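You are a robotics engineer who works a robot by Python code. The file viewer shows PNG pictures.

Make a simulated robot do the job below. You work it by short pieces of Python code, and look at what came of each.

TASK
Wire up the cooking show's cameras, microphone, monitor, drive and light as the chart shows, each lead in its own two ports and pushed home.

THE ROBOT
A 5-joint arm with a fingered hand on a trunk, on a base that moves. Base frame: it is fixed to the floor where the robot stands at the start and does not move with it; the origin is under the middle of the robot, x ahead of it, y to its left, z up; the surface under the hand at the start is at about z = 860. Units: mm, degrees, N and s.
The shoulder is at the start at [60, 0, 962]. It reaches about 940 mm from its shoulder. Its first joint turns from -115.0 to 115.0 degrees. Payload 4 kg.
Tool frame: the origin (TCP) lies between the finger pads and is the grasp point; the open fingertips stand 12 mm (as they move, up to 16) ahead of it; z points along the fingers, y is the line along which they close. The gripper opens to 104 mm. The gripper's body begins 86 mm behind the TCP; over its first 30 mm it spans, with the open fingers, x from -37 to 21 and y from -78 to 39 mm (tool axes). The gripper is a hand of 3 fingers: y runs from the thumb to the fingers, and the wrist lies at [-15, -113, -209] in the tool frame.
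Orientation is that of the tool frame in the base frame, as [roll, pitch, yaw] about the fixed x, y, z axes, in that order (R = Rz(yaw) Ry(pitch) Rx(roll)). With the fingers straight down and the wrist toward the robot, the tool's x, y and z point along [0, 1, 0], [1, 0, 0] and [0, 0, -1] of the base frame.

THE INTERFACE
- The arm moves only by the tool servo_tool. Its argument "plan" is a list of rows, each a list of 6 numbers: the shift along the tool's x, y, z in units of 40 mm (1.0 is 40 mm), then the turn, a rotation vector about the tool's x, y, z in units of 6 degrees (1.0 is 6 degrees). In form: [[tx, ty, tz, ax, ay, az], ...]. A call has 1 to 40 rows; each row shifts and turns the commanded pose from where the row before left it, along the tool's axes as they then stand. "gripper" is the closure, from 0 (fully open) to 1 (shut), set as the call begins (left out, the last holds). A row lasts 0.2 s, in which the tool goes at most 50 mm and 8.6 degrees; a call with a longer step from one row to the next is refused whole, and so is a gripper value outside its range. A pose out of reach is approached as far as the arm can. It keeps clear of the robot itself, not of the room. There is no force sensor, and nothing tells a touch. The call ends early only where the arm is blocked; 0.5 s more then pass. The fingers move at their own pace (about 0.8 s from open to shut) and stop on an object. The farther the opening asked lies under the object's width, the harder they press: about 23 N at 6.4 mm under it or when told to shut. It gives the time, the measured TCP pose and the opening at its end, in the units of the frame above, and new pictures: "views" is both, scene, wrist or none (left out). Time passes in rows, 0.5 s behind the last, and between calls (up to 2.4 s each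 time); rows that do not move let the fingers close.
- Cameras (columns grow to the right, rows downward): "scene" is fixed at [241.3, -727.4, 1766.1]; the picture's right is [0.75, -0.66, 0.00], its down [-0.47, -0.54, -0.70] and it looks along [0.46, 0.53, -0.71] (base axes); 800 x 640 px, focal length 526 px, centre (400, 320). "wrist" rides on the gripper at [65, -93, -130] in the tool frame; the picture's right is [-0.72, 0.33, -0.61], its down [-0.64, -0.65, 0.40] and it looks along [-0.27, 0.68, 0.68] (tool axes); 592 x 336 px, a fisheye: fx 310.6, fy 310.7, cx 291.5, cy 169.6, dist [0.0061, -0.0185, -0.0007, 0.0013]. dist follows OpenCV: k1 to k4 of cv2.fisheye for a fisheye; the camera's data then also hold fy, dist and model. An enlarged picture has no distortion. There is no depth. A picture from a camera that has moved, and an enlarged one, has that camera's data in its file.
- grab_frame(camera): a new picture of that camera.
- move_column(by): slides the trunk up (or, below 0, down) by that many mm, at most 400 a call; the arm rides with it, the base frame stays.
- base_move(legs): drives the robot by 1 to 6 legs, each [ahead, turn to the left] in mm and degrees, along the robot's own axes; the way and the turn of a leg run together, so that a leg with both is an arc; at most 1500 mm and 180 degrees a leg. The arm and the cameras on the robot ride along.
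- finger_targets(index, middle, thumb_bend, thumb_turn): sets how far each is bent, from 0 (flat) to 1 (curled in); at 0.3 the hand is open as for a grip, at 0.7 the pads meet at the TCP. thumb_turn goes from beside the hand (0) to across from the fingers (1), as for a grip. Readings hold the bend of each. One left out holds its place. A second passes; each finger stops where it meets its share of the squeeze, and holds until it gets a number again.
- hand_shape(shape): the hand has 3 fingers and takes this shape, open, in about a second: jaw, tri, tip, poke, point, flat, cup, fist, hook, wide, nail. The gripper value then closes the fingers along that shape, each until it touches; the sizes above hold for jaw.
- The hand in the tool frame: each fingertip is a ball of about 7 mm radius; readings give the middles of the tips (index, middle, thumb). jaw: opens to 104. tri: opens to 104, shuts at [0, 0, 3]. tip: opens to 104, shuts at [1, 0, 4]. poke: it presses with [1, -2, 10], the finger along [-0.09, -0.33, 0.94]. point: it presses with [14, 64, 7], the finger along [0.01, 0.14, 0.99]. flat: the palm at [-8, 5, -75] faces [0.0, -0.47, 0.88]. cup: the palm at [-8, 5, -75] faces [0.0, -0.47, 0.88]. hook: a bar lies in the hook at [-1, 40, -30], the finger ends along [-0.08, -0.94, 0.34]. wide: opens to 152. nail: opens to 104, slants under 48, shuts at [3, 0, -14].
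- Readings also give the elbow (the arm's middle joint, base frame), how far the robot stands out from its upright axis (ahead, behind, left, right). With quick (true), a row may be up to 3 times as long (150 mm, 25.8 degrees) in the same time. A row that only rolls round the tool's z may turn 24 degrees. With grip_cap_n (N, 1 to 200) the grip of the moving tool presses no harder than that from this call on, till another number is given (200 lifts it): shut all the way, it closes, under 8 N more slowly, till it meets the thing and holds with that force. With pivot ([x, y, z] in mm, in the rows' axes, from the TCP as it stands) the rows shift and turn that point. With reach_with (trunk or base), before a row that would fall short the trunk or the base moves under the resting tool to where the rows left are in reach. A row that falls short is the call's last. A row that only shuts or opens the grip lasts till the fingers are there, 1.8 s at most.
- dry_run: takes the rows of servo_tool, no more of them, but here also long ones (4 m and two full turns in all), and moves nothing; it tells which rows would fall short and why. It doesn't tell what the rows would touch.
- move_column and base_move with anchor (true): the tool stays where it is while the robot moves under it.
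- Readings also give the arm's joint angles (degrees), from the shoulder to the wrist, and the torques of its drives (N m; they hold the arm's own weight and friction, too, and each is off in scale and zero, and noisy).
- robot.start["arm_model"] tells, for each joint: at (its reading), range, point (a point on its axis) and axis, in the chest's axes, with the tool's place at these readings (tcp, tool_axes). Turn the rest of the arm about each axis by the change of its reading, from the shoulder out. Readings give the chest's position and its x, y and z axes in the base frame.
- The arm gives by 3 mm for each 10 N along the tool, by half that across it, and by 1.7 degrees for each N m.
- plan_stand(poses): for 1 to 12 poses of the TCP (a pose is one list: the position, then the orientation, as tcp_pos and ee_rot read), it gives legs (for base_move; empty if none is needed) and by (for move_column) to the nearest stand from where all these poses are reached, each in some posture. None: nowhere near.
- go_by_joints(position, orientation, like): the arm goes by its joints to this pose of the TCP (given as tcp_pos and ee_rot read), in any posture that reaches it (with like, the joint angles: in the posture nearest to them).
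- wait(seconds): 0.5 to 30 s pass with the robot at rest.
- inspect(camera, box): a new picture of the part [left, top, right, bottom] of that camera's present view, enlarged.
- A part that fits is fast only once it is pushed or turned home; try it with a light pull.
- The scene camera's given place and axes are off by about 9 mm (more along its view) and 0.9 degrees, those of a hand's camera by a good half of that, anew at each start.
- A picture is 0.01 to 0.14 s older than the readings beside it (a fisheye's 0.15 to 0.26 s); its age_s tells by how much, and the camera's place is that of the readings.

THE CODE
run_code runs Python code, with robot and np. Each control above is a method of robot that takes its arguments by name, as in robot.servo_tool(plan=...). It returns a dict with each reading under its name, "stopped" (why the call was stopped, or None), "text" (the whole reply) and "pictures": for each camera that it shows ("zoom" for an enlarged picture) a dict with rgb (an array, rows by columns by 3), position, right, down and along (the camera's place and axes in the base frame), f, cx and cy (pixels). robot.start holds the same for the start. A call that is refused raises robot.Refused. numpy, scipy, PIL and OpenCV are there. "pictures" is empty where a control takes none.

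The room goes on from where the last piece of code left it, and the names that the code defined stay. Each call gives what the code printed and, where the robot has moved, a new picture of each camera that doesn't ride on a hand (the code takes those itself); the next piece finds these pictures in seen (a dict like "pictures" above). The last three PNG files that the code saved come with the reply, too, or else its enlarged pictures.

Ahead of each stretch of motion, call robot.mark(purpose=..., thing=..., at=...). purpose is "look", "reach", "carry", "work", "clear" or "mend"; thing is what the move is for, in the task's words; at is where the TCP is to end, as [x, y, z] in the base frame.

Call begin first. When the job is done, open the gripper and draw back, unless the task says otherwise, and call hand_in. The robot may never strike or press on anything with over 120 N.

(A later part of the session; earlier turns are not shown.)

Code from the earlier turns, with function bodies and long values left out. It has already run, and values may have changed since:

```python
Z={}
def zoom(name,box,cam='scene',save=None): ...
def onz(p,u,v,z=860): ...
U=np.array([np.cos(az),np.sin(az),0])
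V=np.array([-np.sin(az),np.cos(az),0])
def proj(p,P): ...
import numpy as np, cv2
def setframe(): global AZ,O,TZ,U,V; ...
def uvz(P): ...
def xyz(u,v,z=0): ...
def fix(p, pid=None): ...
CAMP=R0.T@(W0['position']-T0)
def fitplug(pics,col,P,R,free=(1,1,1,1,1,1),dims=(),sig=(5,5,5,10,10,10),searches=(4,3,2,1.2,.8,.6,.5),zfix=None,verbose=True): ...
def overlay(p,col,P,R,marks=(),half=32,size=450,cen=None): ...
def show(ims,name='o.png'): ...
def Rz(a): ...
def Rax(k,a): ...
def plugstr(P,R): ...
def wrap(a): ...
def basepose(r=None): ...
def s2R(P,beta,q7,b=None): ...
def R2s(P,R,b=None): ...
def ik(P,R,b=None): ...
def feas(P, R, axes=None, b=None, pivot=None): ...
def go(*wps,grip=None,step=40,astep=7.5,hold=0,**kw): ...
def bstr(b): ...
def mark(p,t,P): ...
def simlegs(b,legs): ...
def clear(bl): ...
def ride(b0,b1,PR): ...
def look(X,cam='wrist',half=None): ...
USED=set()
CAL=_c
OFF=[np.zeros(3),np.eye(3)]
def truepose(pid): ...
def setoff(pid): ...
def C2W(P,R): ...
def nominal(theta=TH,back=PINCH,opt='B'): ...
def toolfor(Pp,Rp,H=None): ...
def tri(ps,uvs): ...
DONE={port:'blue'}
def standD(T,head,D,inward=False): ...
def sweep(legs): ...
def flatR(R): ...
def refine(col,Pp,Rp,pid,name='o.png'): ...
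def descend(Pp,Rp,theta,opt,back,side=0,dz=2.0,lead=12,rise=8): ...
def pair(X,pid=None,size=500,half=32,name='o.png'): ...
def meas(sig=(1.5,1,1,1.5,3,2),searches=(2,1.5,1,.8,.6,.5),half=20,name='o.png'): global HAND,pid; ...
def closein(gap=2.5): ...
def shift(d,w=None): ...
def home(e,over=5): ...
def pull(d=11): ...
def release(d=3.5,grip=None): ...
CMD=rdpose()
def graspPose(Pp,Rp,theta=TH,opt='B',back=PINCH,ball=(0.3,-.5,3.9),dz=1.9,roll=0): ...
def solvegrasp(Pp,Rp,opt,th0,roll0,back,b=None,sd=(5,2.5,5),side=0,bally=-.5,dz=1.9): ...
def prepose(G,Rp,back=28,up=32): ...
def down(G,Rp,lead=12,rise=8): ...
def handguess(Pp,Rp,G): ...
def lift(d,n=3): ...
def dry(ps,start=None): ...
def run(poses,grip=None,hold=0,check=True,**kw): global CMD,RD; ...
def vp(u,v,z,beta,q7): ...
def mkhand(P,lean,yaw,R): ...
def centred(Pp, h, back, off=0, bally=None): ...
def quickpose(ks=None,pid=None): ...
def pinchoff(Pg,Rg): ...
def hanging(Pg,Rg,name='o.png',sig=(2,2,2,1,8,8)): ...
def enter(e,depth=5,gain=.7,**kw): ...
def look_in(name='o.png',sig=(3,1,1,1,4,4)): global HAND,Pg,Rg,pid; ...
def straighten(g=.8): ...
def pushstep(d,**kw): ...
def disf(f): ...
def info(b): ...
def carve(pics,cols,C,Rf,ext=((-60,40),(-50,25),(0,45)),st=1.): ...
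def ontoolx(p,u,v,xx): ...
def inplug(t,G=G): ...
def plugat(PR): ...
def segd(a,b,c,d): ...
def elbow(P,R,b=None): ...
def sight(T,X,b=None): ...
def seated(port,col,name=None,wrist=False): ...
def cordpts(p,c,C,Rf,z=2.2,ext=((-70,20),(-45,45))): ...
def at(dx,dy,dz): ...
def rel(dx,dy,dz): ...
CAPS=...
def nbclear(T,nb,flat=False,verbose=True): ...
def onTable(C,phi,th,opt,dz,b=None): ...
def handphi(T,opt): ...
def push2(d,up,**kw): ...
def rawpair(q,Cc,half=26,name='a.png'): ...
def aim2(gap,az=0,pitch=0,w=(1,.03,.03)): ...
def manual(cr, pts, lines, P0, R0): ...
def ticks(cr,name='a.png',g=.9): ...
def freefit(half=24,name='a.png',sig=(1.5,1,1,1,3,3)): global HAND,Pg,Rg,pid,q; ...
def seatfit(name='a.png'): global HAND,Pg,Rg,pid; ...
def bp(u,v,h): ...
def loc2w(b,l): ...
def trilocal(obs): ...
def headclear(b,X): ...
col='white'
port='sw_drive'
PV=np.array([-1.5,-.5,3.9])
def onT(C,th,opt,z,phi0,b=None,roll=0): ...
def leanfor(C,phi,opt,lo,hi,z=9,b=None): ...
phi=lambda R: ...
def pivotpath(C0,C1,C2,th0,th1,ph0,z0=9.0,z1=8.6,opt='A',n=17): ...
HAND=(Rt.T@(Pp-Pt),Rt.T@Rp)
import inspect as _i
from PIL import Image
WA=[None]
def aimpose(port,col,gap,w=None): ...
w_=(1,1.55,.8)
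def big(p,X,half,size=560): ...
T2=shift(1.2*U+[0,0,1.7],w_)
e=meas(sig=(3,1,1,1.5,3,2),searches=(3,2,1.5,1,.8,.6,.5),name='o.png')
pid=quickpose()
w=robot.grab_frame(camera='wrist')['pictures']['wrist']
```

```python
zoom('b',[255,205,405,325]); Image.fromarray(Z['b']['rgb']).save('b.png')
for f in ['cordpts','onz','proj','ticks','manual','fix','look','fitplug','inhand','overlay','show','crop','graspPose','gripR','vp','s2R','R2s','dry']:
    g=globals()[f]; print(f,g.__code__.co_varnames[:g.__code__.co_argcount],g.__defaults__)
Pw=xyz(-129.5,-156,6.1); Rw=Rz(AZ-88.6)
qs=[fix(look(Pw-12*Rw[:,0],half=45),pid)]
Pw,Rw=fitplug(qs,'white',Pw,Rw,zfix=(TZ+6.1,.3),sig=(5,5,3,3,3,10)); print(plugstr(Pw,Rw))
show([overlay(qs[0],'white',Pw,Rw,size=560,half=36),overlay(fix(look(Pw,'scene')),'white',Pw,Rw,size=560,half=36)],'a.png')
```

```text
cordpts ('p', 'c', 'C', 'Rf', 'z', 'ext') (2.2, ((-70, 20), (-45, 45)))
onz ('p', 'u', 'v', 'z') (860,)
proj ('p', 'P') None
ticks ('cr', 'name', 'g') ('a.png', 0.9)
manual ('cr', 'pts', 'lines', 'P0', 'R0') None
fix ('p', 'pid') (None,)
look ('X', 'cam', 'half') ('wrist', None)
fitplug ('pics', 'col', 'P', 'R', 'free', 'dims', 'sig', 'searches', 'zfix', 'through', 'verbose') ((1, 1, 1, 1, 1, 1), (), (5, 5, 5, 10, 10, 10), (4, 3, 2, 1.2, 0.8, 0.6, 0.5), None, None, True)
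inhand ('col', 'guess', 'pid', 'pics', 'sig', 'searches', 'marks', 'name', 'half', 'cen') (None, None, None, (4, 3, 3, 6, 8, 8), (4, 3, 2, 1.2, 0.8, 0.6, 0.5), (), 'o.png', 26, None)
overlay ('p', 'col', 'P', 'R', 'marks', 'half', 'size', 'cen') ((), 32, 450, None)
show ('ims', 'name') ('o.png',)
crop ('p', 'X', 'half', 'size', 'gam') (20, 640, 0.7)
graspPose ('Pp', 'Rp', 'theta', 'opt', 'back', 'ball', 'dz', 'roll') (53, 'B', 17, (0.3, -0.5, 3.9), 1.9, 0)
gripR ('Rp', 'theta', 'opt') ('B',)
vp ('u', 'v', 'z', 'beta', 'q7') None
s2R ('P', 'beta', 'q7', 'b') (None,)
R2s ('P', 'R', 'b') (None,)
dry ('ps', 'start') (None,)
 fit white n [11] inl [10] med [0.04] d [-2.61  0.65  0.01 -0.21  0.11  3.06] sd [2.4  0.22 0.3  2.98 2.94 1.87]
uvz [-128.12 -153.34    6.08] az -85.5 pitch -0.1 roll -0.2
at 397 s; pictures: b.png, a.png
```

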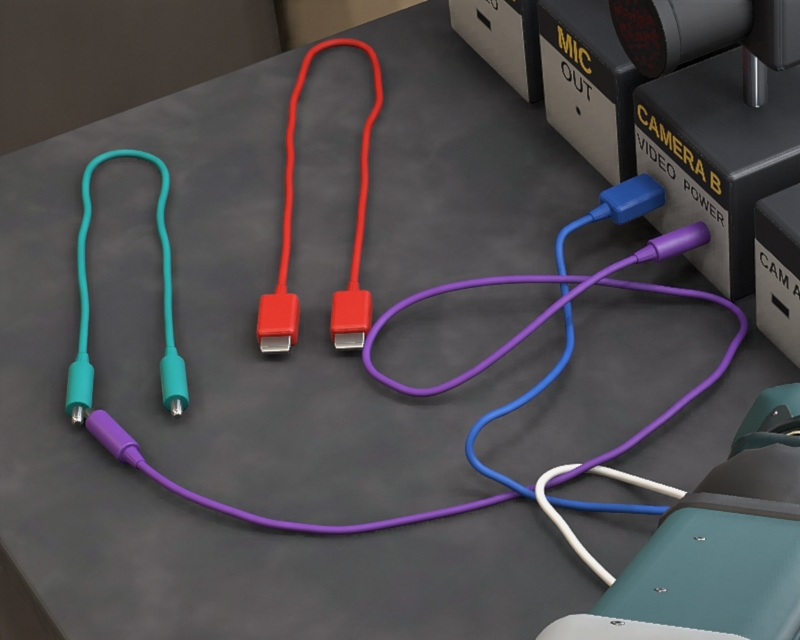

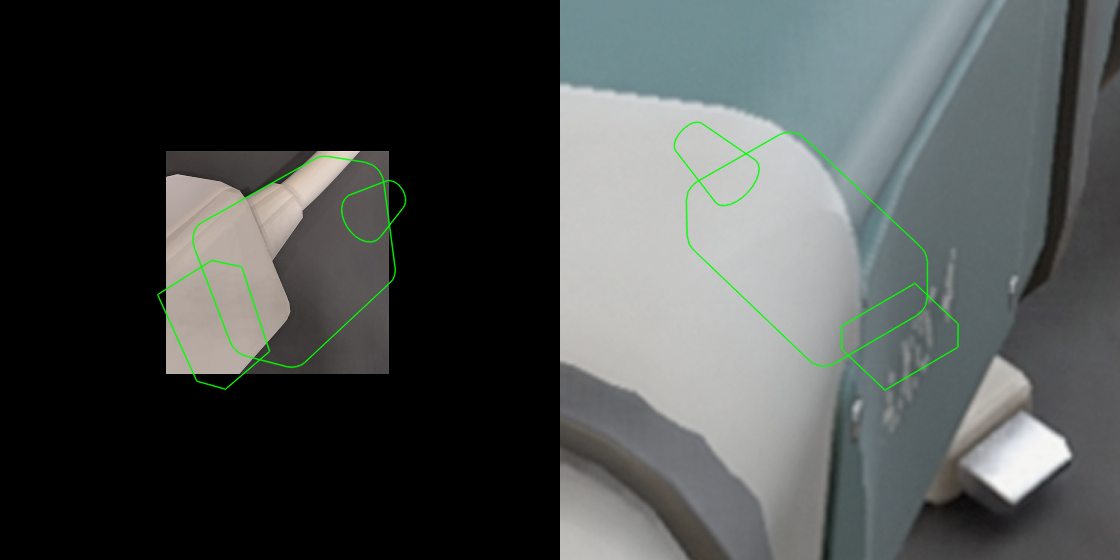

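```python
qb=fix(Z['b'])
pts=[(637,258,31),(600,275,28),(560,305,20),(500,350,10),(450,385,3),(415,392,2),(380,378,2),(366,350,2),(380,318,2),(420,296,2),(480,283,3),(560,279,6),(620,284,2),(700,295,2),(735,310,2),(742,330,2),(722,370,2),(680,405,2),(620,450,4),(560,478,4),(510,496,2),(440,515,2),(370,528,2),(310,528,2),(250,519,2),(190,496,2),(142,466,4)]
Ppts=np.array([onz(qb,x,y,TZ+z) for x,y,z in pts]); print(np.linalg.norm(np.diff(Ppts,axis=0),axis=1).sum()); print(np.array([uvz(p) for p in Ppts]).round().tolist())
for nm,pp in {'red':[(283,285),(290,150),(300,80),(320,48),(350,42),(375,65),(378,105),(366,160),(355,280)],'teal':[(84,350),(83,250),(86,180),(105,156),(135,152),(163,170),(163,230),(172,345)]}.items():
    Q=np.array([onz(qb,x,y,TZ+2.2) for x,y in pp]); print(nm,np.linalg.norm(np.diff(Q,axis=0),axis=1).sum())
Pw=xyz(-126,-181,6.1); Rw=Rz(AZ-88.6)
w=robot.inspect(camera='wrist',box=[20,0,230,210])['pictures']['zoom']
qs=[fix(w,pid),fix(look(Pw,'scene'))]
Pw,Rw=fitplug(qs[:1],'white',Pw,Rw,zfix=(TZ+6.1,.3),sig=(5,5,3,3,3,10)); print(plugstr(Pw,Rw))
show([overlay(qs[0],'white',Pw,Rw,size=560,half=30),overlay(qs[1],'white',Pw,Rw,size=560,half=36)],'a.png')
```

```text
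755.4111929335943
[[-38.0, 109.0, 31.0], [-58.0, 111.0, 28.0], [-81.0, 111.0, 20.0], [-117.0, 109.0, 10.0], [-147.0, 107.0, 3.0], [-163.0, 113.0, 2.0], [-172.0, 132.0, 2.0], [-168.0, 154.0, 2.0], [-151.0, 171.0, 2.0], [-126.0, 175.0, 2.0], [-97.0, 166.0, 3.0], [-63.0, 143.0, 6.0], [-38.0, 127.0, 2.0], [-9.0, 97.0, 2.0], [-1.0, 78.0, 2.0], [-7.0, 63.0, 2.0], [-31.0, 44.0, 2.0], [-61.0, 34.0, 2.0], [-103.0, 21.0, 4.0], [-136.0, 20.0, 4.0], [-161.0, 24.0, 2.0], [-194.0, 32.0, 2.0], [-225.0, 42.0, 2.0], [-248.0, 57.0, 2.0], [-268.0, 78.0, 2.0], [-284.0, 108.0, 2.0], [-295.0, 137.0, 4.0]]
red 435.27031096926424
teal 341.4039398582381
 fit white n [80] inl [78] med [0.03] d [-1.47 -5.12 -0.63 -6.74 -0.58 11.5 ] sd [0.19 0.12 0.24 1.32 0.62 0.45]
uvz [-128.17 -179.28    5.44] az -77.1 pitch -0.1 roll -6.8
at 397 s; pictures: a.png
```

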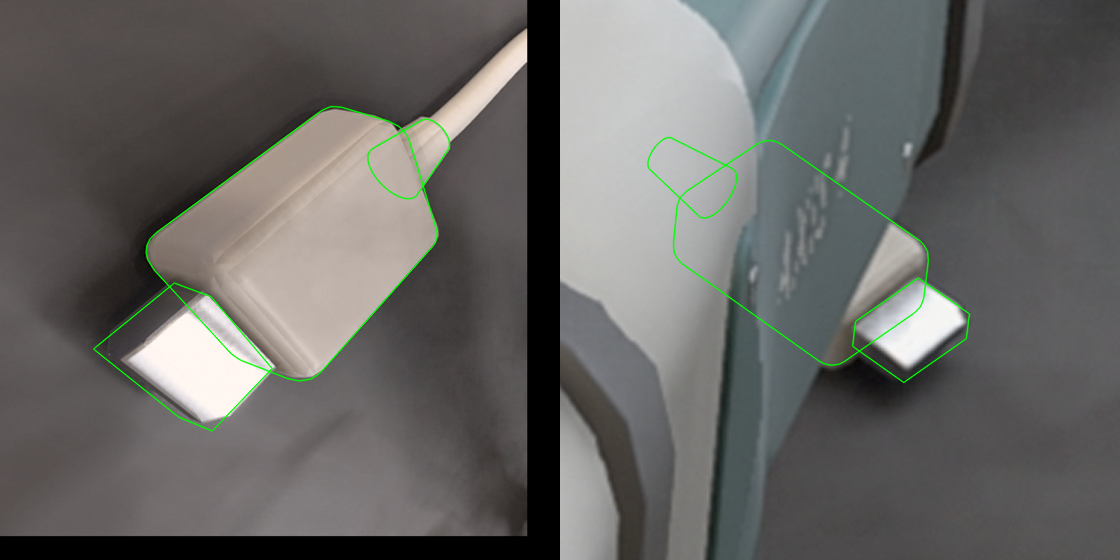

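```python
Pp,Rp=Pw.copy(),Rz(AZ-77.3); ph=phi(Rp); C0=Pp-17*Rp[:,0]
th0=leanfor(C0,ph,'A',-60,30,z=9); print('th0',th0, PV, CAMP, CAPS)
def tinfo(T,b=None):
    k=ik(*T,b=b); return 'tcp %s D %d ok %s q %s beta %.0f cam %s'%(uvz(T[0]).round(),k['D'],k['ok'],k['q'].round(),k['beta'],uvz(T[0]+T[1]@CAMP).round())
G=onT(C0,th0,'A',8.8,ph); print(tinfo(G),handphi(G,'A'))
for th in (40,50,53,56,60,64):
    T=onT(xyz(-125,-200,0),th,'A',8.6,0); print(th,round(handphi(T,'A'),1),tinfo(T),nbclear(T,'sw_drive',True)['table'])
X=CAL['L'][[k for k in CAL['L'] if k.startswith('drive')][0]]; print(list(CAL['L']),uvz(X))
for lean in (43,47,50,54):
  for yaw in (-6,0,5):
    Hn=nominal(lean,20,'A'); Hn=(Hn[0],Hn[1]@Rz(yaw))
    Te=toolfor(X,Rz(AZ),Hn); b=standD(Te,-37,665); print(lean,yaw,bstr(b),Hn[1][:,0].round(2),'eps at rail',[ (ik(*Te,b=bp(-680,v,-37))['eps'],ik(*Te,b=bp(-680,v,-37))['D']) for v in (-830,-850)])
```

```text
th0 -27.110147566250525 [-1.5 -0.5  3.9] [  63.79  -93.89 -130.29] [('idx1', (0.5, 11, 4), (1, 19, -9), 7.3), ('idx2', (1, 19, -9), (2, 32, -29), 8.3), ('idx3', (2, 34, -31), (5, 28, -72), 9.5), ('mid1', (-9, -3, -55), (-10, 3, -35), 7.5), ('mid2', (-10, 3, -35), (-10, 30, -37), 8.3), ('mid3', (-10, 33, -39), (-11, 28, -75), 9.5), ('th1', (0, -11, 3), (0, -24, -13), 9), ('th2', (0, -24, -13), (0, -40, -55), 10), ('th3', (0, -42, -60), (0, -40, -90), 17)]
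tcp [-134. -161.   14.] D 572 ok True q [-81.  50.  82.   3.  40.] beta 45 cam [-225. -185.  158.] -77.29999999999997
40 -3.5 tcp [-131. -198.   11.] D 536 ok True q [-83.  47.  92. -11. -54.] beta 52 cam [-270. -283.   70.] (np.float64(-0.1), 'th1')
50 1.9 tcp [-132. -198.   11.] D 517 ok True q [-84.  47.  97. -23. -63.] beta 59 cam [-269. -297.   45.] (np.float64(-0.4), 'th1')
53 3.2 tcp [-132. -198.   10.] D 512 ok True q [-84.  48.  98. -27. -66.] beta 61 cam [-269. -300.   37.] (np.float64(-0.5), 'th1')
56 4.3 tcp [-132. -198.   10.] D 508 ok True q [-84.  48.  99. -31. -68.] beta 64 cam [-268. -303.   30.] (np.float64(-0.6), 'th1')
60 5.7 tcp [-132. -198.   10.] D 503 ok True q [-84.  49. 100. -36. -71.] beta 67 cam [-267. -306.   19.] (np.float64(-0.7), 'th1')
64 6.8 tcp [-132. -198.   10.] D 499 ok True q [-84.  50. 101. -41. -74.] beta 70 cam [-265. -309.    9.] (np.float64(-0.8), 'th1')
['camA_video', 'mic_out', 'camB_video', 'camB_power', 'sw_camA', 'sw_mic', 'sw_camB', 'sw_drive', 'sw_screen', 'sw_power', 'drive_data', 'mon_video', 'mon_power', 'hubA', 'hubB', 'hubC', 'hubD', 'light', 'P_blue1', 'P_blue2', 'P_or1', 'P_or2', 'P_pur1', 'P_pur2', 'P_red1', 'P_red2', 'P_teal1', 'P_teal2', 'P_gr1', 'P_gr2', 'P_pk1', 'P_pk2', 'P_ye2'] [   0.04 -286.58   31.3 ]
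43 -6 u -581 v -915 head -37.0 z 1077 [-0.73 -0.1   0.68] eps at rail [(np.float64(9.11), 667), (np.float64(8.11), 681)]
43 0 u -648 v -856 head -37.0 z 1077 [-0.73  0.    0.68] eps at rail [(np.float64(2.87), 668), (np.float64(1.89), 682)]
43 5 u -699 v -801 head -37.0 z 1077 [-0.73  0.09  0.68] eps at rail [(np.float64(-2.32), 672), (np.float64(-3.27), 686)]
47 -6 u -611 v -902 head -37.0 z 1077 [-0.68 -0.1   0.73] eps at rail [(np.float64(7.26), 658), (np.float64(6.21), 672)]
47 0 u -676 v -840 head -37.0 z 1077 [-0.68  0.    0.73] eps at rail [(np.float64(0.71), 661), (np.float64(-0.29), 675)]
47 5 u -725 v -783 head -37.0 z 1077 [-0.68  0.09  0.73] eps at rail [(np.float64(-4.71), 665), (np.float64(-5.68), 679)]
50 -6 u -631 v -893 head -37.0 z 1077 [-0.64 -0.1   0.76] eps at rail [(np.float64(5.92), 652), (np.float64(4.86), 666)]
50 0 u -695 v -829 head -37.0 z 1077 [-0.64  0.    0.77] eps at rail [(np.float64(-0.83), 655), (np.float64(-1.86), 670)]
50 5 u -743 v -770 head -37.0 z 1077 [-0.64  0.09  0.76] eps at rail [(np.float64(-6.42), 660), (np.float64(-7.41), 675)]
54 -6 u -654 v -882 head -37.0 z 1077 [-0.58 -0.1   0.8 ] eps at rail [(np.float64(4.24), 645), (np.float64(3.14), 659)]
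54 0 u -717 v -815 head -37.0 z 1077 [-0.59  0.    0.81] eps at rail [(np.float64(-2.79), 649), (np.float64(-3.85), 664)]
54 5 u -763 v -755 head -37.0 z 1077 [-0.59  0.09  0.81] eps at rail [(np.float64(-8.59), 655), (np.float64(-9.6), 670)]
at 397 s; pictures: none, as the robot has not moved
```

```python
zoom('c',[390,300,600,468]); Image.fromarray(Z['c']['rgb']).save('b.png')
qa=fix(Z['a'])
for x,y,z in [(720,457,31),(650,492,20),(605,530,8),(595,570,3),(615,605,2),(645,638,2)]: print(uvz(onz(qa,x,y,TZ+z)).round())
qc=fix(Z['c'])
im=Image.fromarray(Z['c']['rgb']); from PIL import ImageDraw
d=ImageDraw.Draw(im)
for u in range(-350,1,50):
    for v in range(-600,-99,50):
        x,y=proj(qc,xyz(u,v,0))[:2]; d.ellipse([x-2,y-2,x+2,y+2],fill='cyan'); d.text((x+3,y-3),'%d,%d'%(u,v),fill='white')
im.save('b.png')
```

```text
[ -41. -213.   31.]
[ -64. -205.   20.]
[ -80. -202.    8.]
[ -91. -211.    3.]
[ -94. -227.    2.]
[ -94. -245.    2.]
at 397 s; pictures: c.png, b.png
```

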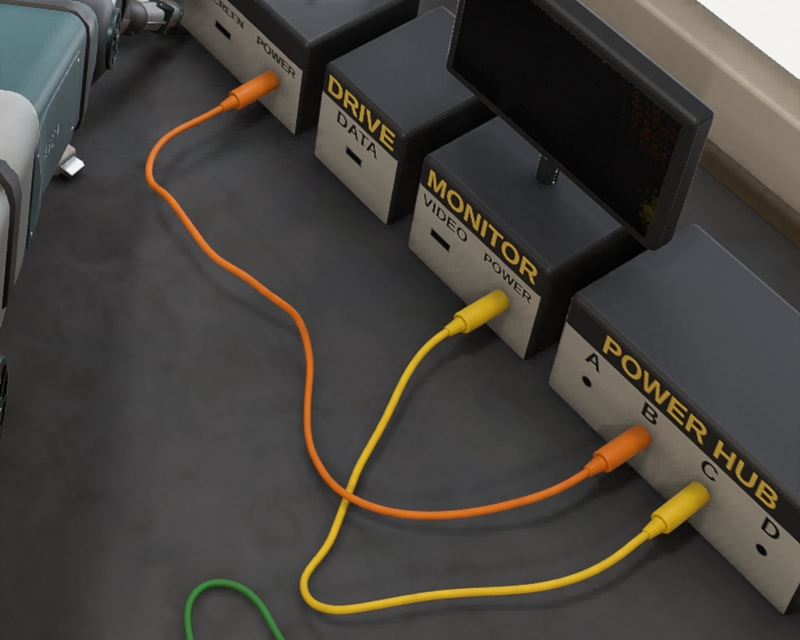

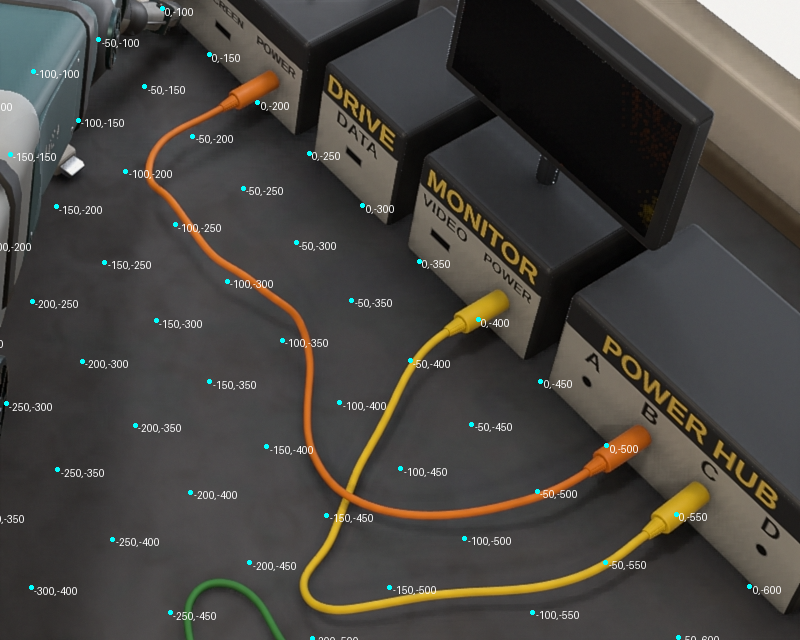

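```python
col='white'; port='drive_data'; WA[0]=None
OFF[0]*=0; OFF[1]=np.eye(3)
C0=Pp-16*Rp[:,0]; th0=leanfor(C0,ph,'A',-60,30,z=9); G=onT(C0,th0,'A',8.8,ph); bG,qG,_,_=R2s(*G)
bb,q7,_,_=R2s(*CMD); P1=CMD[0]-24*U+[0,0,26]
P3=G[0]+[0,0,30]-6*G[1][:,2]
wps=[(P1,s2R(P1,bb,q7)),vp(-100,-135,85,50,-25),vp(-132,-160,75,45,25),(P3,s2R(P3,bG,qG))]
mark('reach','white lead, second plug',G[0])
go(*wps,step=30,grip=.715,hold=2)
pid=quickpose(); Pp,Rp=refine(col,Pp,Rp,pid); print(plugstr(Pp,Rp))
```

```text
t 400.9 tcp uvz [-128.7  -167.28   49.31] err [ 1.82 -0.67  1.  ] [-0.07  0.09 -0.25] late [ 0.39  0.23 -0.33] w 30.3 
 pose 140 4 ports, dp [ 0.84 -0.45  1.14  0.02 -0.05 -0.04] max res 0.4
 fit white n [54, 5] inl [50, 2] med [0.1, 0.33] d [ 0.57 -0.46 -1.08  0.63 -0.3  -1.78] sd [0.11 0.31 0.65 1.95 1.55 0.69]
  white uvz [-128.95 -180.03    4.45] az -79.1 pitch 0.3 roll 0.6
uvz [-128.95 -180.03    4.45] az -79.1 pitch 0.3 roll 0.6
at 401 s; pictures: scene, o.png
```

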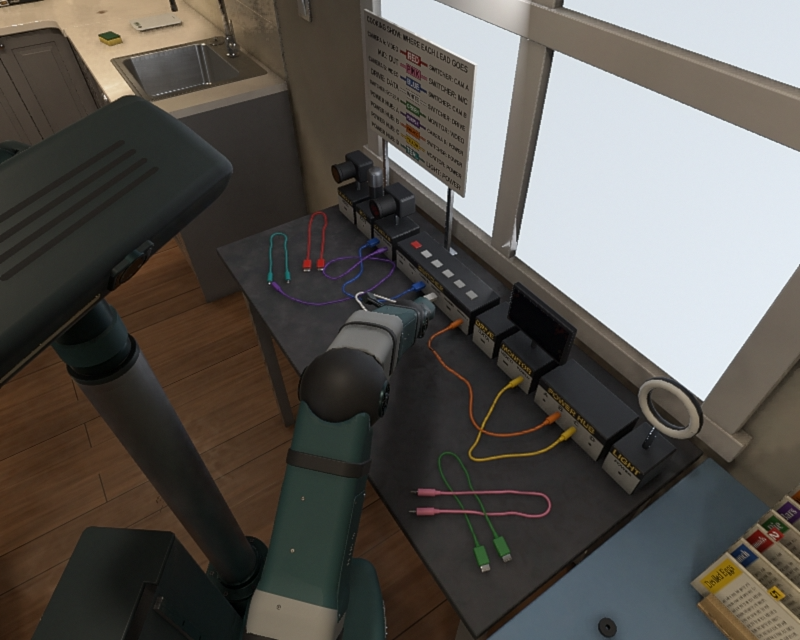

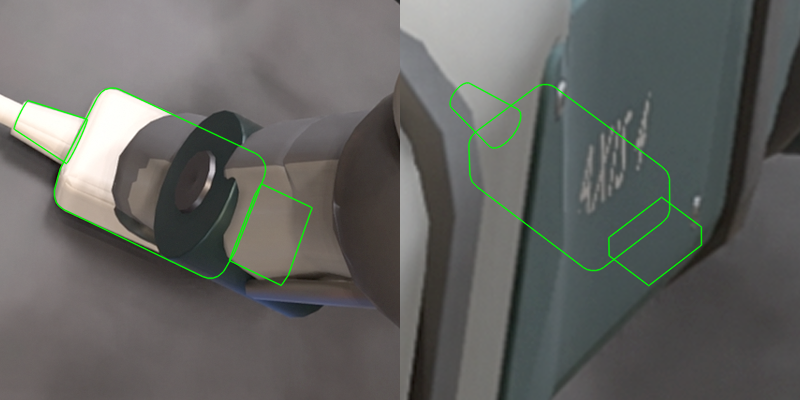

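```python
setoff(pid); OFF[0]*=.7
Pp=xyz(-128.8,-179.8,5.4); Rp=Rz(AZ-78.6); ph=phi(Rp)
C0=Pp-16*Rp[:,0]; th0=leanfor(C0,ph,'A',-60,30,z=9); G=onT(C0,th0,'A',8.8,ph); print(th0,tinfo(G))
go(G,step=14,hold=2)
run([G],grip=1,grip_cap_n=5,hold=1)
pid=quickpose(); Pg,Rg=hanging(Pp,Rp); pinchoff(Pg,Rg); print(uvz(truepose(pid)[0]+truepose(pid)[1]@PV))
```

```text
off [ 2.71 -0.99  2.13] [-0.04  0.05 -0.3 ]
-28.427457996459772 tcp [-133. -164.   11.] D 568 ok True q [-81.  50.  83.   1.  42.] beta 45 cam [-224. -188.  156.]
t 402.2 tcp uvz [-129.81 -163.87   13.47] err [ 3.46 -0.02  2.02] [-0.2  -0.11 -0.09] late [1.28 1.1  0.94] w 30.3 
t 403.9 tcp uvz [-129.82 -163.88   13.57] err [ 3.45 -0.03  2.12] [-0.21 -0.11 -0.09] late [1.27 1.09 0.93] w 16.9 
 pose 141 3 ports, dp [ 0.71 -0.78 -0.13 -0.09  0.02  0.04] max res 0.7
 fit white n [0, 0] inl [0, 0] med [None, None] d [-0.43  0.56  0.14  0.   -8.73 35.45] sd [2.   2.   1.99 1.   0.75 0.64]
uvz [-120.42 -174.67    7.67] az -42.9 pitch 8.2 roll -2.6 tip [-113.93  105.85  -22.35]
 tips (back, y, above axis) [[5.5, 9.2, 4.9], [22.5, -21.4, 5.3]]
 tips (back, y, above axis) [[5.5, 9.2, 4.9], [22.5, -21.4, 5.3]]
[-129.58 -164.14    9.29]
at 404 s; pictures: scene, o.png
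```

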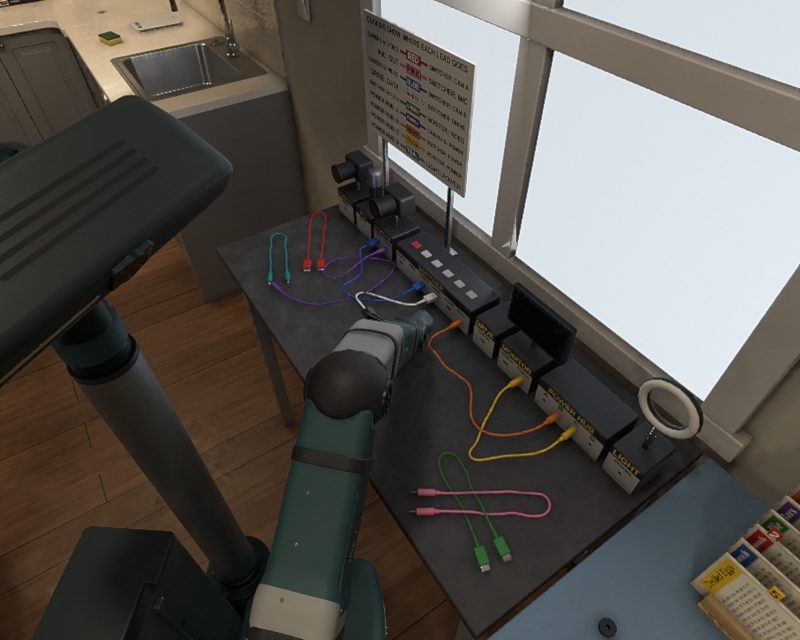

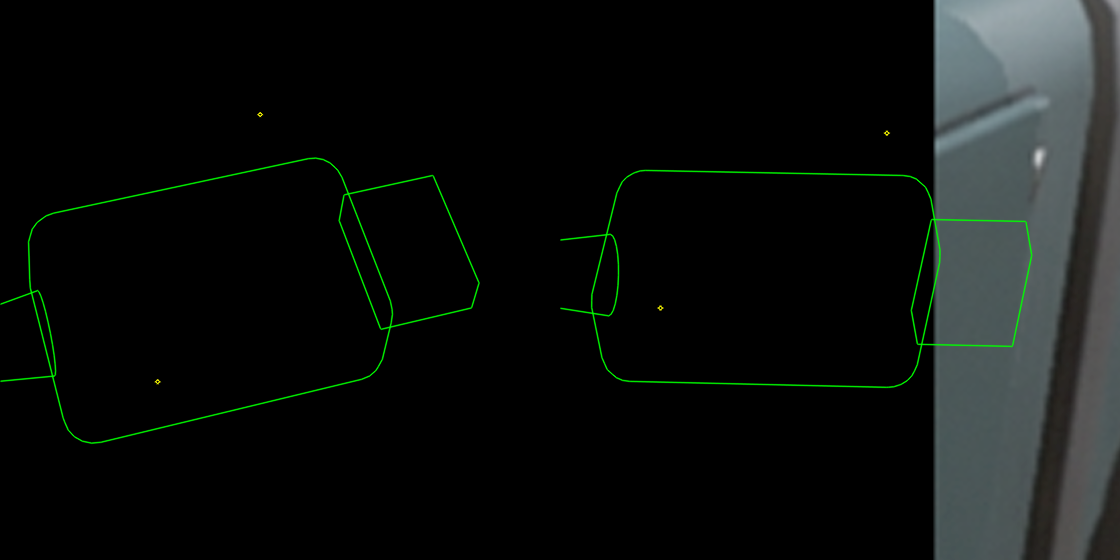

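```python
def tfit(P,R,name='o.png',sig=(3,3,1.5,4,8,8),scene=False,zfix=None):
    global pid,Pg,Rg,HAND
    pid=quickpose(); qs=[fix(look(P-18*R[:,0],half=42),pid)]
    if scene: qs.append(fix(look(P-12*R[:,0],'scene')))
    Pg,Rg=fitplug(qs,col,P,R,sig=sig,zfix=zfix); Pt,Rt=truepose(pid); HAND=(Rt.T@(Pg-Pt),Rt.T@Rg); h=HAND[1][:,0]
    print(plugstr(Pg,Rg),' in hand: lean %.1f yaw %.1f'%(np.degrees(np.arctan2(-h[0],h[2])),np.degrees(np.arcsin(h[1]))),HAND[0].round(1),'pinch',uvz(Pt+Rt@PV)); pinchoff(Pg,Rg)
    show([overlay(q_,col,Pg,Rg,size=560,half=30) for q_ in qs],name)
tfit(Pp+1.5*U,Rp)
```

```text
pose 142 3 ports, dp [ 0.71 -0.78 -0.13 -0.09  0.02  0.04] max res 0.7
 fit white n [54] inl [53] med [0.02] d [-0.57  2.04 -1.11 -1.67 -0.79 -1.23] sd [0.07 0.39 0.63 3.23 1.17 0.79]
uvz [-125.73 -178.89    4.5 ] az -79.8 pitch 0.8 roll -1.7  in hand: lean 119.0 yaw -1.2 [-17.2   0.4   0.9] pinch [-129.58 -164.14    9.29]
 tips (back, y, above axis) [[17.2, 15.2, 6.0], [15.8, -15.4, 6.5]]
at 404 s; pictures: o.png
```

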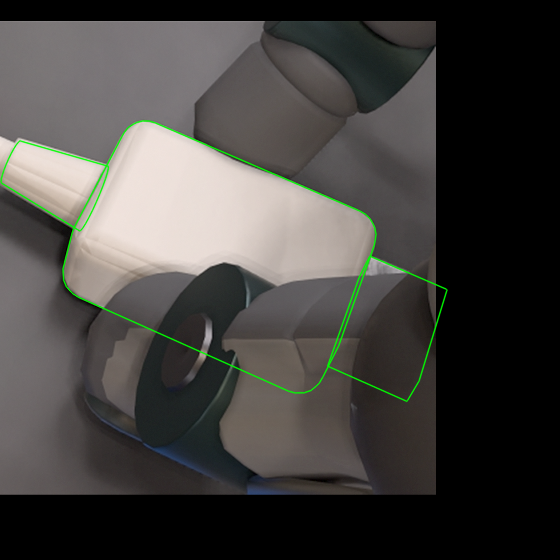

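```python
setoff(pid)
Pt,Rt=truepose(pid); C0=Pt+Rt@PV; C0[2]=TZ
C1=xyz(-129,-165,0); C2=xyz(-110,-162,0)
ps=pivotpath(C0,C1,C2,th0,56,ph,z0=7.6,z1=8.3,n=19)
for T in ps[::3]+[ps[-1]]: print(tinfo(T),round(handphi(T,'A'),1),nbclear(C2W(*T),'sw_drive',True))
mark('carry','white lead, turn second plug toward the ports',ps[-1][0])
run(ps,grip_cap_n=3.5,hold=1)
Pt,Rt=C2W(*CMD); Rq=Rz(AZ+handphi(CMD,'A')-4); Pq=Pt+Rt@PV+17*Rq[:,0]; Pq[2]=TZ+6
tfit(Pq,Rq,sig=(4,4,3,6,10,10),scene=False)
```

```text
off [ 4.27 -0.7   1.98] [-0.32 -0.05 -0.05]
tcp [-134. -164.   10.] D 577 ok True q [-81.  51.  81.   5.  37.] beta 43 cam [-226. -184.  155.] -74.8 {'body': (np.float64(67.1), 'idx3'), 'boot': (np.float64(64.5), 'idx3'), 'cord': (np.float64(46.8), 'idx3'), 'table': (np.float64(0.1), 'th1')}
tcp [-136. -163.   10.] D 600 ok True q [-82.  53.  74.  15.  18.] beta 38 cam [-236. -178.  150.] -59.6 {'body': (np.float64(63.9), 'idx3'), 'boot': (np.float64(59.5), 'idx3'), 'cord': (np.float64(35.3), 'idx3'), 'table': (np.float64(-0.1), 'th1')}
tcp [-136. -163.   10.] D 610 ok True q [-83.  54.  70.  19.  -4.] beta 37 cam [-250. -188.  137.] -41.2 {'body': (np.float64(66.4), 'mid3'), 'boot': (np.float64(61.6), 'mid3'), 'cord': (np.float64(32.1), 'idx3'), 'table': (np.float64(-0.3), 'th1')}
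tcp [-135. -163.    9.] D 603 ok True q [-84.  53.  73.  14. -25.] beta 40 cam [-261. -210.  117.] -23.6 {'body': (np.float64(76.8), 'mid3'), 'boot': (np.float64(70.7), 'mid3'), 'cord': (np.float64(39.5), 'mid3'), 'table': (np.float64(-0.6), 'th1')}
tcp [-131. -163.    9.] D 583 ok True q [-85.  51.  79.   4. -43.] beta 46 cam [-265. -235.   91.] -9.8 {'body': (np.float64(88.8), 'mid3'), 'boot': (np.float64(82.3), 'mid3'), 'cord': (np.float64(48.2), 'idx2'), 'table': (np.float64(-0.9), 'th1')}
tcp [-126. -162.    8.] D 561 ok True q [-85.  51.  85. -10. -57.] beta 54 cam [-262. -255.   60.] -0.5 {'body': (np.float64(86.4), 'idx1'), 'boot': (np.float64(81.5), 'idx1'), 'cord': (np.float64(48.5), 'idx2'), 'table': (np.float64(-1.2), 'th1')}
tcp [-118. -161.    7.] D 544 ok True q [-85.  52.  90. -26. -68.] beta 64 cam [-253. -268.   27.] 5.4 {'body': (np.float64(79.6), 'idx1'), 'boot': (np.float64(74.9), 'idx1'), 'cord': (np.float64(44.5), 'idx1'), 'table': (np.float64(-1.4), 'th1')}
tcp [-118. -161.    7.] D 544 ok True q [-85.  52.  90. -26. -68.] beta 64 cam [-253. -268.   27.] 5.4 {'body': (np.float64(79.6), 'idx1'), 'boot': (np.float64(74.9), 'idx1'), 'cord': (np.float64(44.5), 'idx1'), 'table': (np.float64(-1.4), 'th1')}
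t 408.2 tcp uvz [-119.02 -162.4     9.33] err [-0.65 -1.21  2.07] [-0.09 -0.1  -0.02] late [-1.24  0.98 -0.01] w 15.2 
 pose 143 1 ports, dp [ 0.34 -1.05 -1.67  0.01  0.06 -0.03] max res 0.2
 fit white n [56] inl [56] med [0.03] d [ -6.6   -2.72  -1.28  -4.19  -1.1  -23.64] sd [0.62 0.49 0.1  0.41 0.44 3.63]
uvz [-100.65 -170.49    5.22] az -22.2 pitch 1.9 roll -3.8  in hand: lean 36.3 yaw -27.5 [-7.6 -8.8 15.5] pinch [-114.43 -163.5     6.71]
 tips (back, y, above axis) [[22.7, 21.6, -1.0], [11.5, -4.4, 2.3]]
at 408 s; pictures: scene, o.png
```

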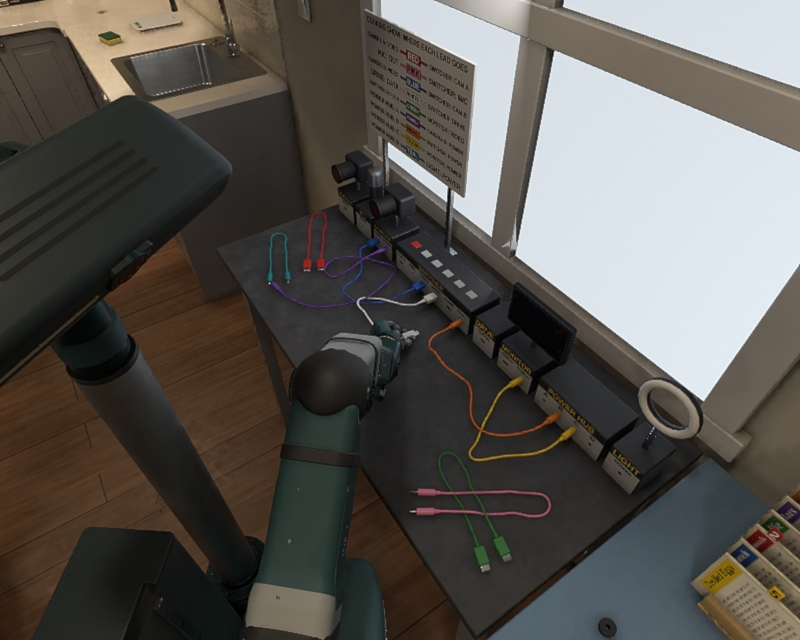

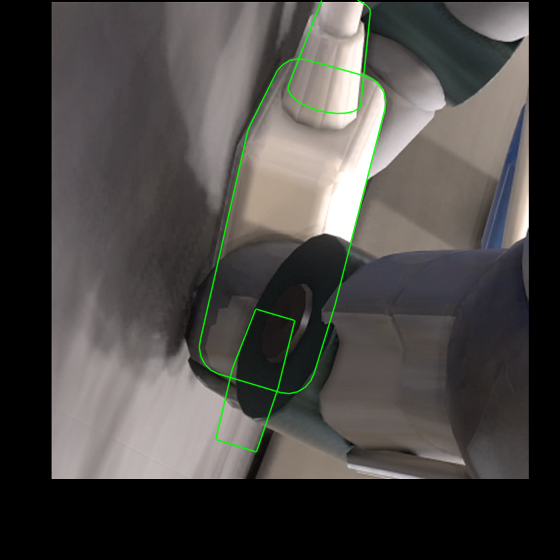

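```python
def tfit(P,R,name='o.png',sig=(3,3,1.5,4,8,8),scene=True,zfix=None,newpose=True):
    global pid,Pg,Rg,HAND
    if newpose: pid=quickpose()
    qs=[fix(look(P-18*R[:,0],half=46),pid)]
    if scene: qs.append(fix(look(P-12*R[:,0],'scene')))
    Pg,Rg=fitplug(qs,col,P,R,sig=sig,zfix=zfix); Pt,Rt=truepose(pid); HAND=(Rt.T@(Pg-Pt),Rt.T@Rg); h=HAND[1][:,0]
    print(plugstr(Pg,Rg),' in hand: lean %.1f yaw %.1f'%(np.degrees(np.arctan2(h[2],-h[0])),np.degrees(np.arcsin(h[1]))),HAND[0].round(1),'pinch',uvz(Pt+Rt@PV)); pinchoff(Pg,Rg)
    show([overlay(q_,col,Pg,Rg,size=560,half=30) for q_ in qs],name)
Rq=Rz(AZ-3); Pq=xyz(-96,-165,5.6)
tfit(Pq,Rq,sig=(3,3,2,4,6,6),newpose=False)
```

```text
fit white n [53, 60] inl [51, 48] med [0.04, 0.12] d [-1.63  1.47 -1.54 -0.21 -0.08 -6.75] sd [0.13 0.11 0.05 0.32 0.3  0.8 ]
uvz [ -97.75 -165.2     4.08] az -9.7 pitch 0.1 roll -0.2  in hand: lean 55.8 yaw -15.1 [-8.5 -3.8 19. ] pinch [-114.43 -163.5     6.71]
 tips (back, y, above axis) [[21.4, 16.6, -0.3], [15.6, -9.4, 2.9]]
at 408 s; pictures: o.png
```

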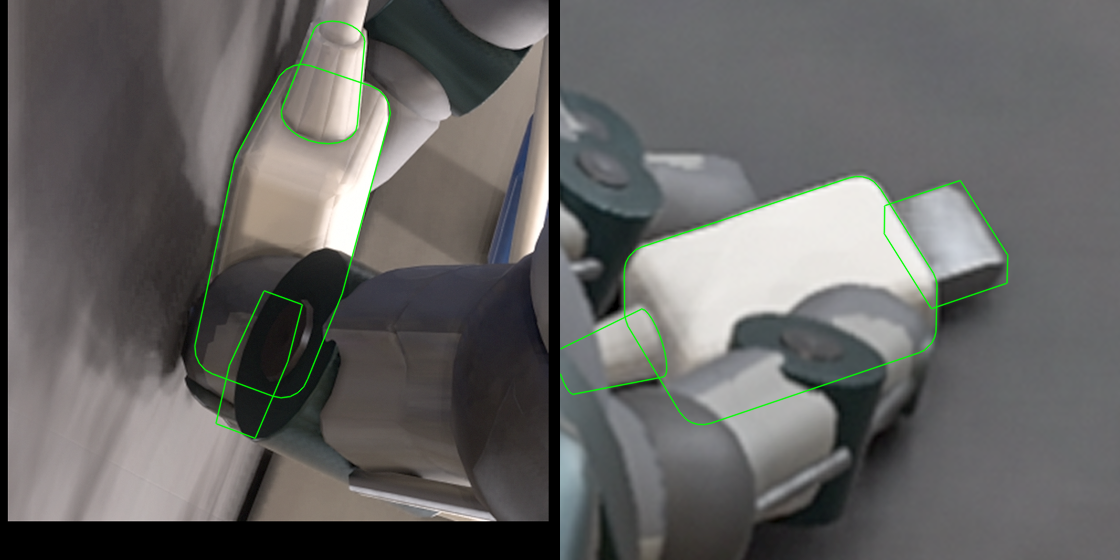

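```python
T=(CMD[0]+[0,0,3.0],CMD[1]); T=feas(*T,axes=[[0,0,1]],pivot=PV)
run([T],grip=1,grip_cap_n=200,hold=4)
Pt,Rt=C2W(*CMD); tfit(Pg+[0,0,2],Rg@Rz(5),sig=(3,3,2,4,6,6))
```

```text
t 409.5 tcp uvz [-118.58 -162.61   10.39] err [-0.21 -1.43  0.14] [ 0.01  0.17 -0.14] late [-0.98  1.25 -1.44] w 10.9 
 pose 144 1 ports, dp [ 0.34 -1.28  0.49  0.01 -0.01 -0.04] max res 0.1
 fit white n [56, 60] inl [48, 36] med [0.08, 0.2] d [-1.48 -0.24  0.63 -6.68  0.63  3.21] sd [0.17 0.18 0.12 0.51 0.51 0.7 ]
uvz [ -99.2  -164.49    6.5 ] az -1.6 pitch -0.8 roll -6.9  in hand: lean 56.5 yaw -6.8 [-6.9 -2.4 17.9] pinch [-113.96 -163.95    9.92]
 tips (back, y, above axis) [[18.5, 13.7, 1.0], [16.3, -8.3, 3.0]]
at 410 s; pictures: scene, o.png
```

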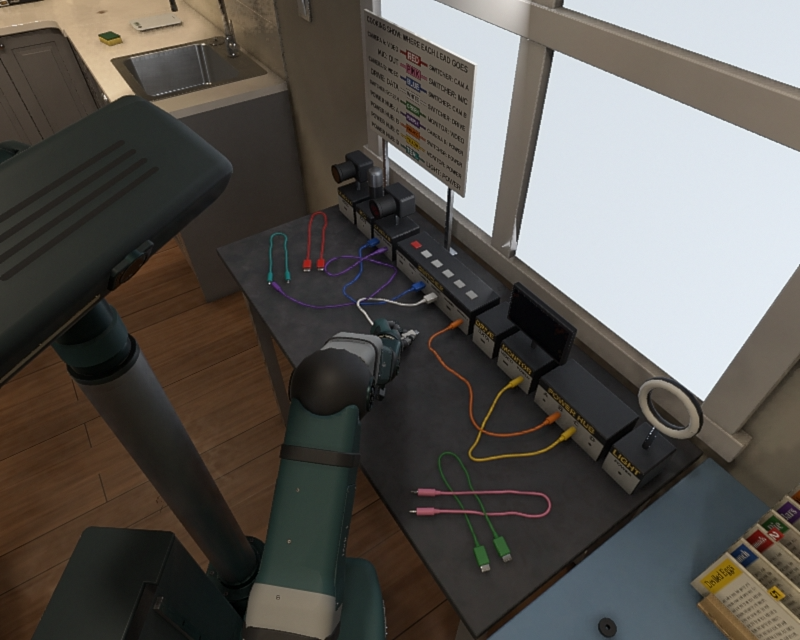

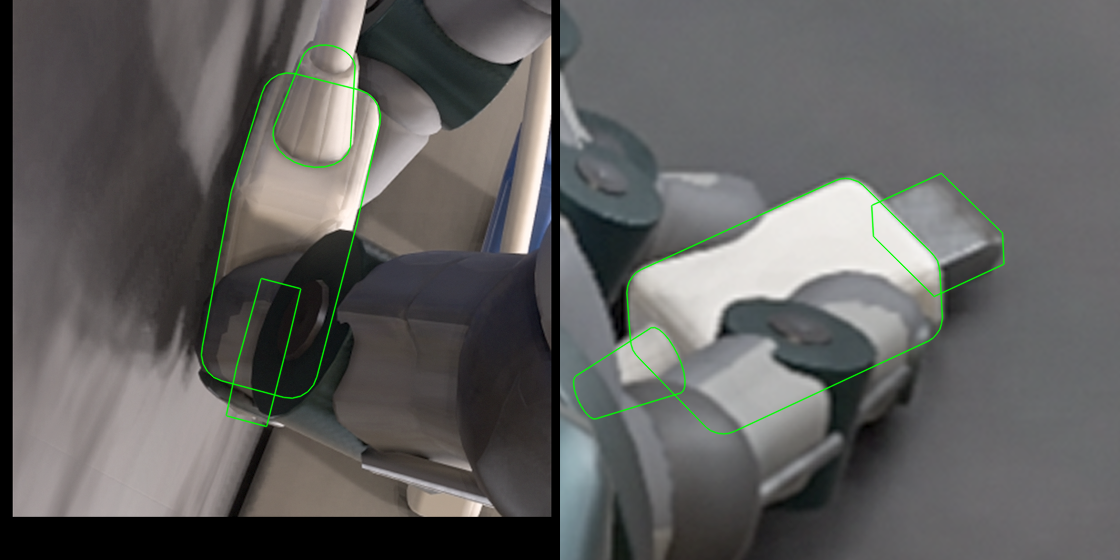

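```python
OFF[0]*=0; OFF[1]=np.eye(3)
X=CAL['L'][port]; Te=toolfor(X,Rz(AZ)); print(uvz(Te[0]), bstr(standD(Te,-37,640)))
for v in (-652,-720,-760,-800,-840,-880):
    b=bp(-680,v,-38); k=ik(*Te,b=b); print(v,k['eps'],k['D'],k['q'].round(),k['beta'],round(clear([b])),headclear(b,X),sight(Te,X,b))
b0=basepose()
from scipy.optimize import least_squares
def mv(b,legs): return simlegs(b,legs)[-1]
def buv(b): return uvz(np.array([b[0],b[1],0]))[:2]
def plan4(h1,h3,vend,T0,uend=-682):
    def build(x):
        L1_,a1,L2_,a2=x; hb=wrap(b0[2]-AZ)
        l1=[[0,h1-hb]]; b1=mv(b0,l1); l2=[[-L1_,-a1]]; b2=mv(b1,l2); T2=ride(b1,b2,T0); l3=[[0,h3-(h1-a1)]]; b3=mv(b2,l3); l4=[[L2_,a2]]; b4=mv(b3,l4); T4=ride(b3,b4,T2)
        return (l1,l2,l3,l4),(b1,b2,b3,b4),(T2,T4)
    def res(x):
        ls,bs,Ts=build(x); return np.r_[(buv(bs[3])-[uend,vend]),.05*(uvz(Ts[0][0])[:2]-[-190,-170]),.05*(uvz(Ts[1][0])[:2]-[-130,-270])]
    x=least_squares(res,[150,8,230,15]).x; ls,bs,Ts=build(x); allb=simlegs(b0,sum(ls,[]))
    print(np.round(ls,1).tolist(),bstr(bs[3]),[uvz(T[0]).round().tolist() for T in Ts],'clear',round(clear(allb))); return ls
T0=(xyz(-100,-135,70),CMD[1])
for h1 in (-5,10,25):
    plan4(h1,-54,-820,T0)
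```

```text
[ -18.88 -286.94   35.42] u -619 v -892 head -37.0 z 1077
-652 20.57 532 [-67.  50.  93. -31. -71.] 67.8 42 166 -6
-720 14.94 568 [-73.  54.  83. -26. -69.] 68.5 35 124 -6
-760 11.96 592 [-76.  58.  76. -23. -68.] 68.8 29 100 -6
-800 9.22 617 [-79.  62.  68. -19. -67.] 69.0 27 75 -6
-840 6.7 644 [-82.  67.  58. -14. -66.] 69.1 27 51 -6
-880 4.38 672 [-84.  74.  44.  -6. -65.] 69.2 30 26 -6
[[[0.0, 32.2]], [[-165.7, -6.2]], [[0.0, -42.8]], [[250.7, 9.0]]] u -682 v -820 head -45.0 z 1077 [[-211.0, -178.0, 70.0], [-127.0, -274.0, 70.0]] clear 24
[[[0.0, 47.2]], [[-121.2, -2.2]], [[0.0, -61.8]], [[189.9, 5.2]]] u -682 v -820 head -48.8 z 1077 [[-200.0, -176.0, 70.0], [-130.0, -272.0, 70.0]] clear 22
[[[0.0, 62.2]], [[-104.8, 0.4]], [[0.0, -79.4]], [[154.1, 2.7]]] u -682 v -820 head -51.3 z 1077 [[-198.0, -176.0, 70.0], [-130.0, -271.0, 70.0]] clear 20
at 410 s; pictures: none, as the robot has not moved
```

```python
bb,q7,_,_=R2s(*CMD); print(bb,q7)
mark('carry','white lead, second plug to drive DATA',X-40*U)
go(vp(*(uvz(CMD[0])+[0,1,18]),bb,q7),vp(-108,-160,62,bb,q7),step=14,hold=1)
pid=quickpose(); Pt,Rt=truepose(pid); tfit(Pt+Rt@HAND[0],Rt@HAND[1],sig=(2,2,2,5,5,5),newpose=False)
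Te=toolfor(X,Rz(AZ)); print(bstr(standD(Te,-37,640)))
for v in (-760,-800,-840,-880):
    b=bp(-680,v,-38); k=ik(*Te,b=b); print(v,k['eps'],k['D'],k['q'].round(),k['beta'],round(clear([b])),headclear(b,X),sight(Te,X,b))
```

```text
63.62485198500522 -67.58621139445218
t 412.1 tcp uvz [-107.18 -162.21   61.61] err [ 0.82 -2.21 -0.39] [-0.04 -0.01 -0.14] late [-1.67 -0.67 -0.92] w 10.9 
 pose 145 4 ports, dp [ 1.4  -0.68  0.18 -0.06 -0.01 -0.12] max res 0.2
 fit white n [48, 48] inl [36, 17] med [0.12, 0.41] d [-1.3  -0.12 -0.1   9.26 -2.41 -1.4 ] sd [0.23 0.2  0.06 0.74 0.4  0.81]
uvz [ -88.16 -163.97   58.05] az -3.5 pitch 1.9 roll 2.3  in hand: lean 54.0 yaw -8.1 [-6.6 -2.7 16.5] pinch [-101.6  -162.84   60.85]
 tips (back, y, above axis) [[17.4, 14.0, 1.1], [14.8, -8.9, 1.8]]
u -615 v -873 head -37.0 z 1077
-760 10.11 608 [-77.  57.  71.  -9. -73.] 60.1 29 100 -7
-800 7.66 634 [-80.  62.  62.  -4. -72.] 60.3 27 75 -7
-840 5.4 661 [-82.  68.  50.   2. -71.] 60.4 27 51 -7
-880 3.32 689 [-85.  78.  30.  11. -70.] 60.5 30 26 -7
at 412 s; pictures: scene, o.png
```

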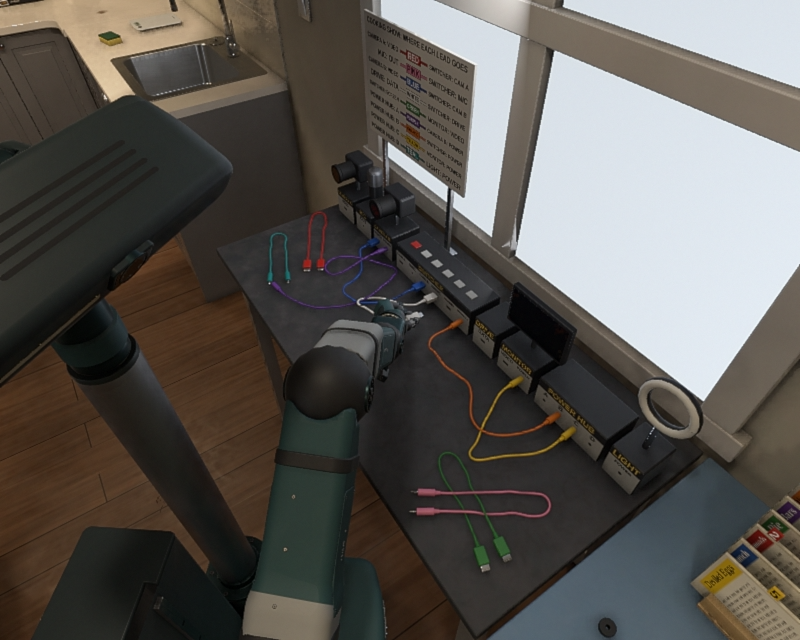

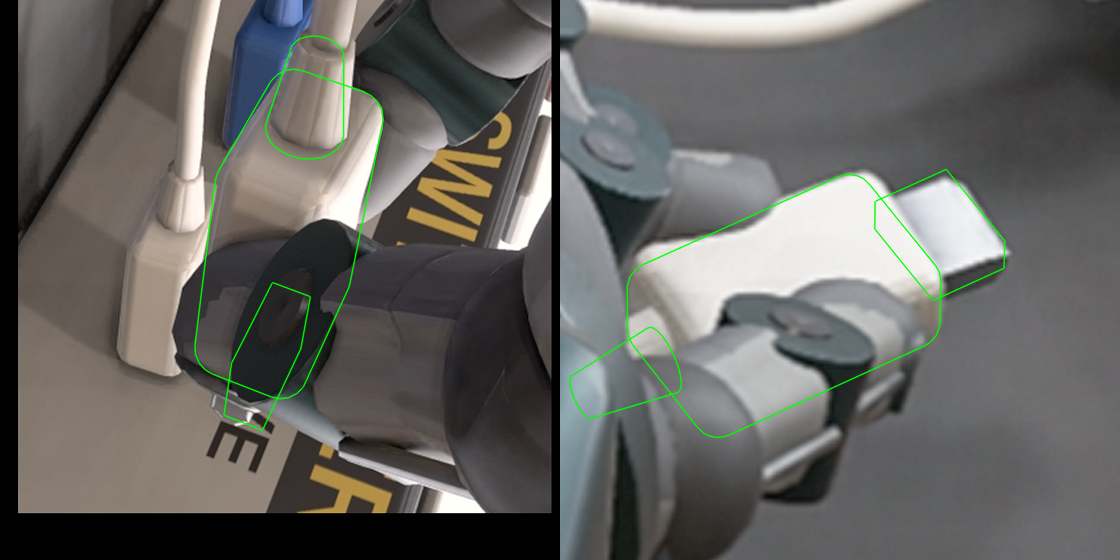

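```python
import io,contextlib,re,itertools
def multifit(P,R,qs,azs=(-6,-3,0,3),pis=(-4,0,4),ros=(-5,0,5),sig=(2,2,2,4,4,4),piv=17,top=4):
    out=[]
    for a,p_,r in itertools.product(azs,pis,ros):
        R0=R@Rz(a)@Rax([0,1,0],-p_)@Rax([1,0,0],r); P0=P-piv*R[:,0]+piv*R0[:,0]
        f=io.StringIO()
        with contextlib.redirect_stdout(f): P1,R1=fitplug(qs,col,P0,R0,sig=sig)
        m=re.search(r'n \[(.*?)\] inl \[(.*?)\] med \[(.*?)\]',f.getvalue()); inl=sum(map(int,m.group(2).split(',')))
        out.append((inl,m.group(0),P1,R1))
    out.sort(key=lambda t:-t[0])
    for o in out[:top]: print(o[1],plugstr(o[2],o[3]))
    return out[0][2],out[0][3]
def sethand(P,R):
    global HAND,Pg,Rg
    Pg,Rg=P,R; Pt,Rt=truepose(pid); HAND=(Rt.T@(Pg-Pt),Rt.T@Rg); h=HAND[1][:,0]
    print(plugstr(Pg,Rg),' in hand: lean %.1f yaw %.1f'%(np.degrees(np.arctan2(h[2],-h[0])),np.degrees(np.arcsin(h[1]))),HAND[0].round(1)); pinchoff(Pg,Rg)
qs=[fix(look(Pg-18*Rg[:,0],half=46),pid),fix(look(Pg-12*Rg[:,0],'scene'))]
P_,R_=multifit(Pg,Rg,qs); sethand(P_,R_); show([overlay(q_,col,Pg,Rg,size=560,half=30) for q_ in qs],'o.png')
```

```text
n [48, 49] inl [38, 25] med [0.1, 0.28] uvz [ -87.35 -164.37   58.06] az -7.2 pitch 2.1 roll 1.8
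n [48, 48] inl [37, 24] med [0.09, 0.3] uvz [ -87.38 -164.41   58.1 ] az -7.2 pitch 2.2 roll 2.1
n [49, 50] inl [38, 23] med [0.1, 0.42] uvz [ -87.41 -164.41   58.13] az -7.0 pitch 2.3 roll 2.9
n [47, 50] inl [37, 24] med [0.1, 0.38] uvz [ -87.43 -164.36   58.11] az -6.8 pitch 2.2 roll 2.6
uvz [ -87.35 -164.37   58.06] az -7.2 pitch 2.1 roll 1.8  in hand: lean 53.8 yaw -11.8 [-7.1 -3.2 17.1]
 tips (back, y, above axis) [[19.0, 14.5, 1.2], [14.9, -8.4, 1.9]]
at 412 s; pictures: o.png
```

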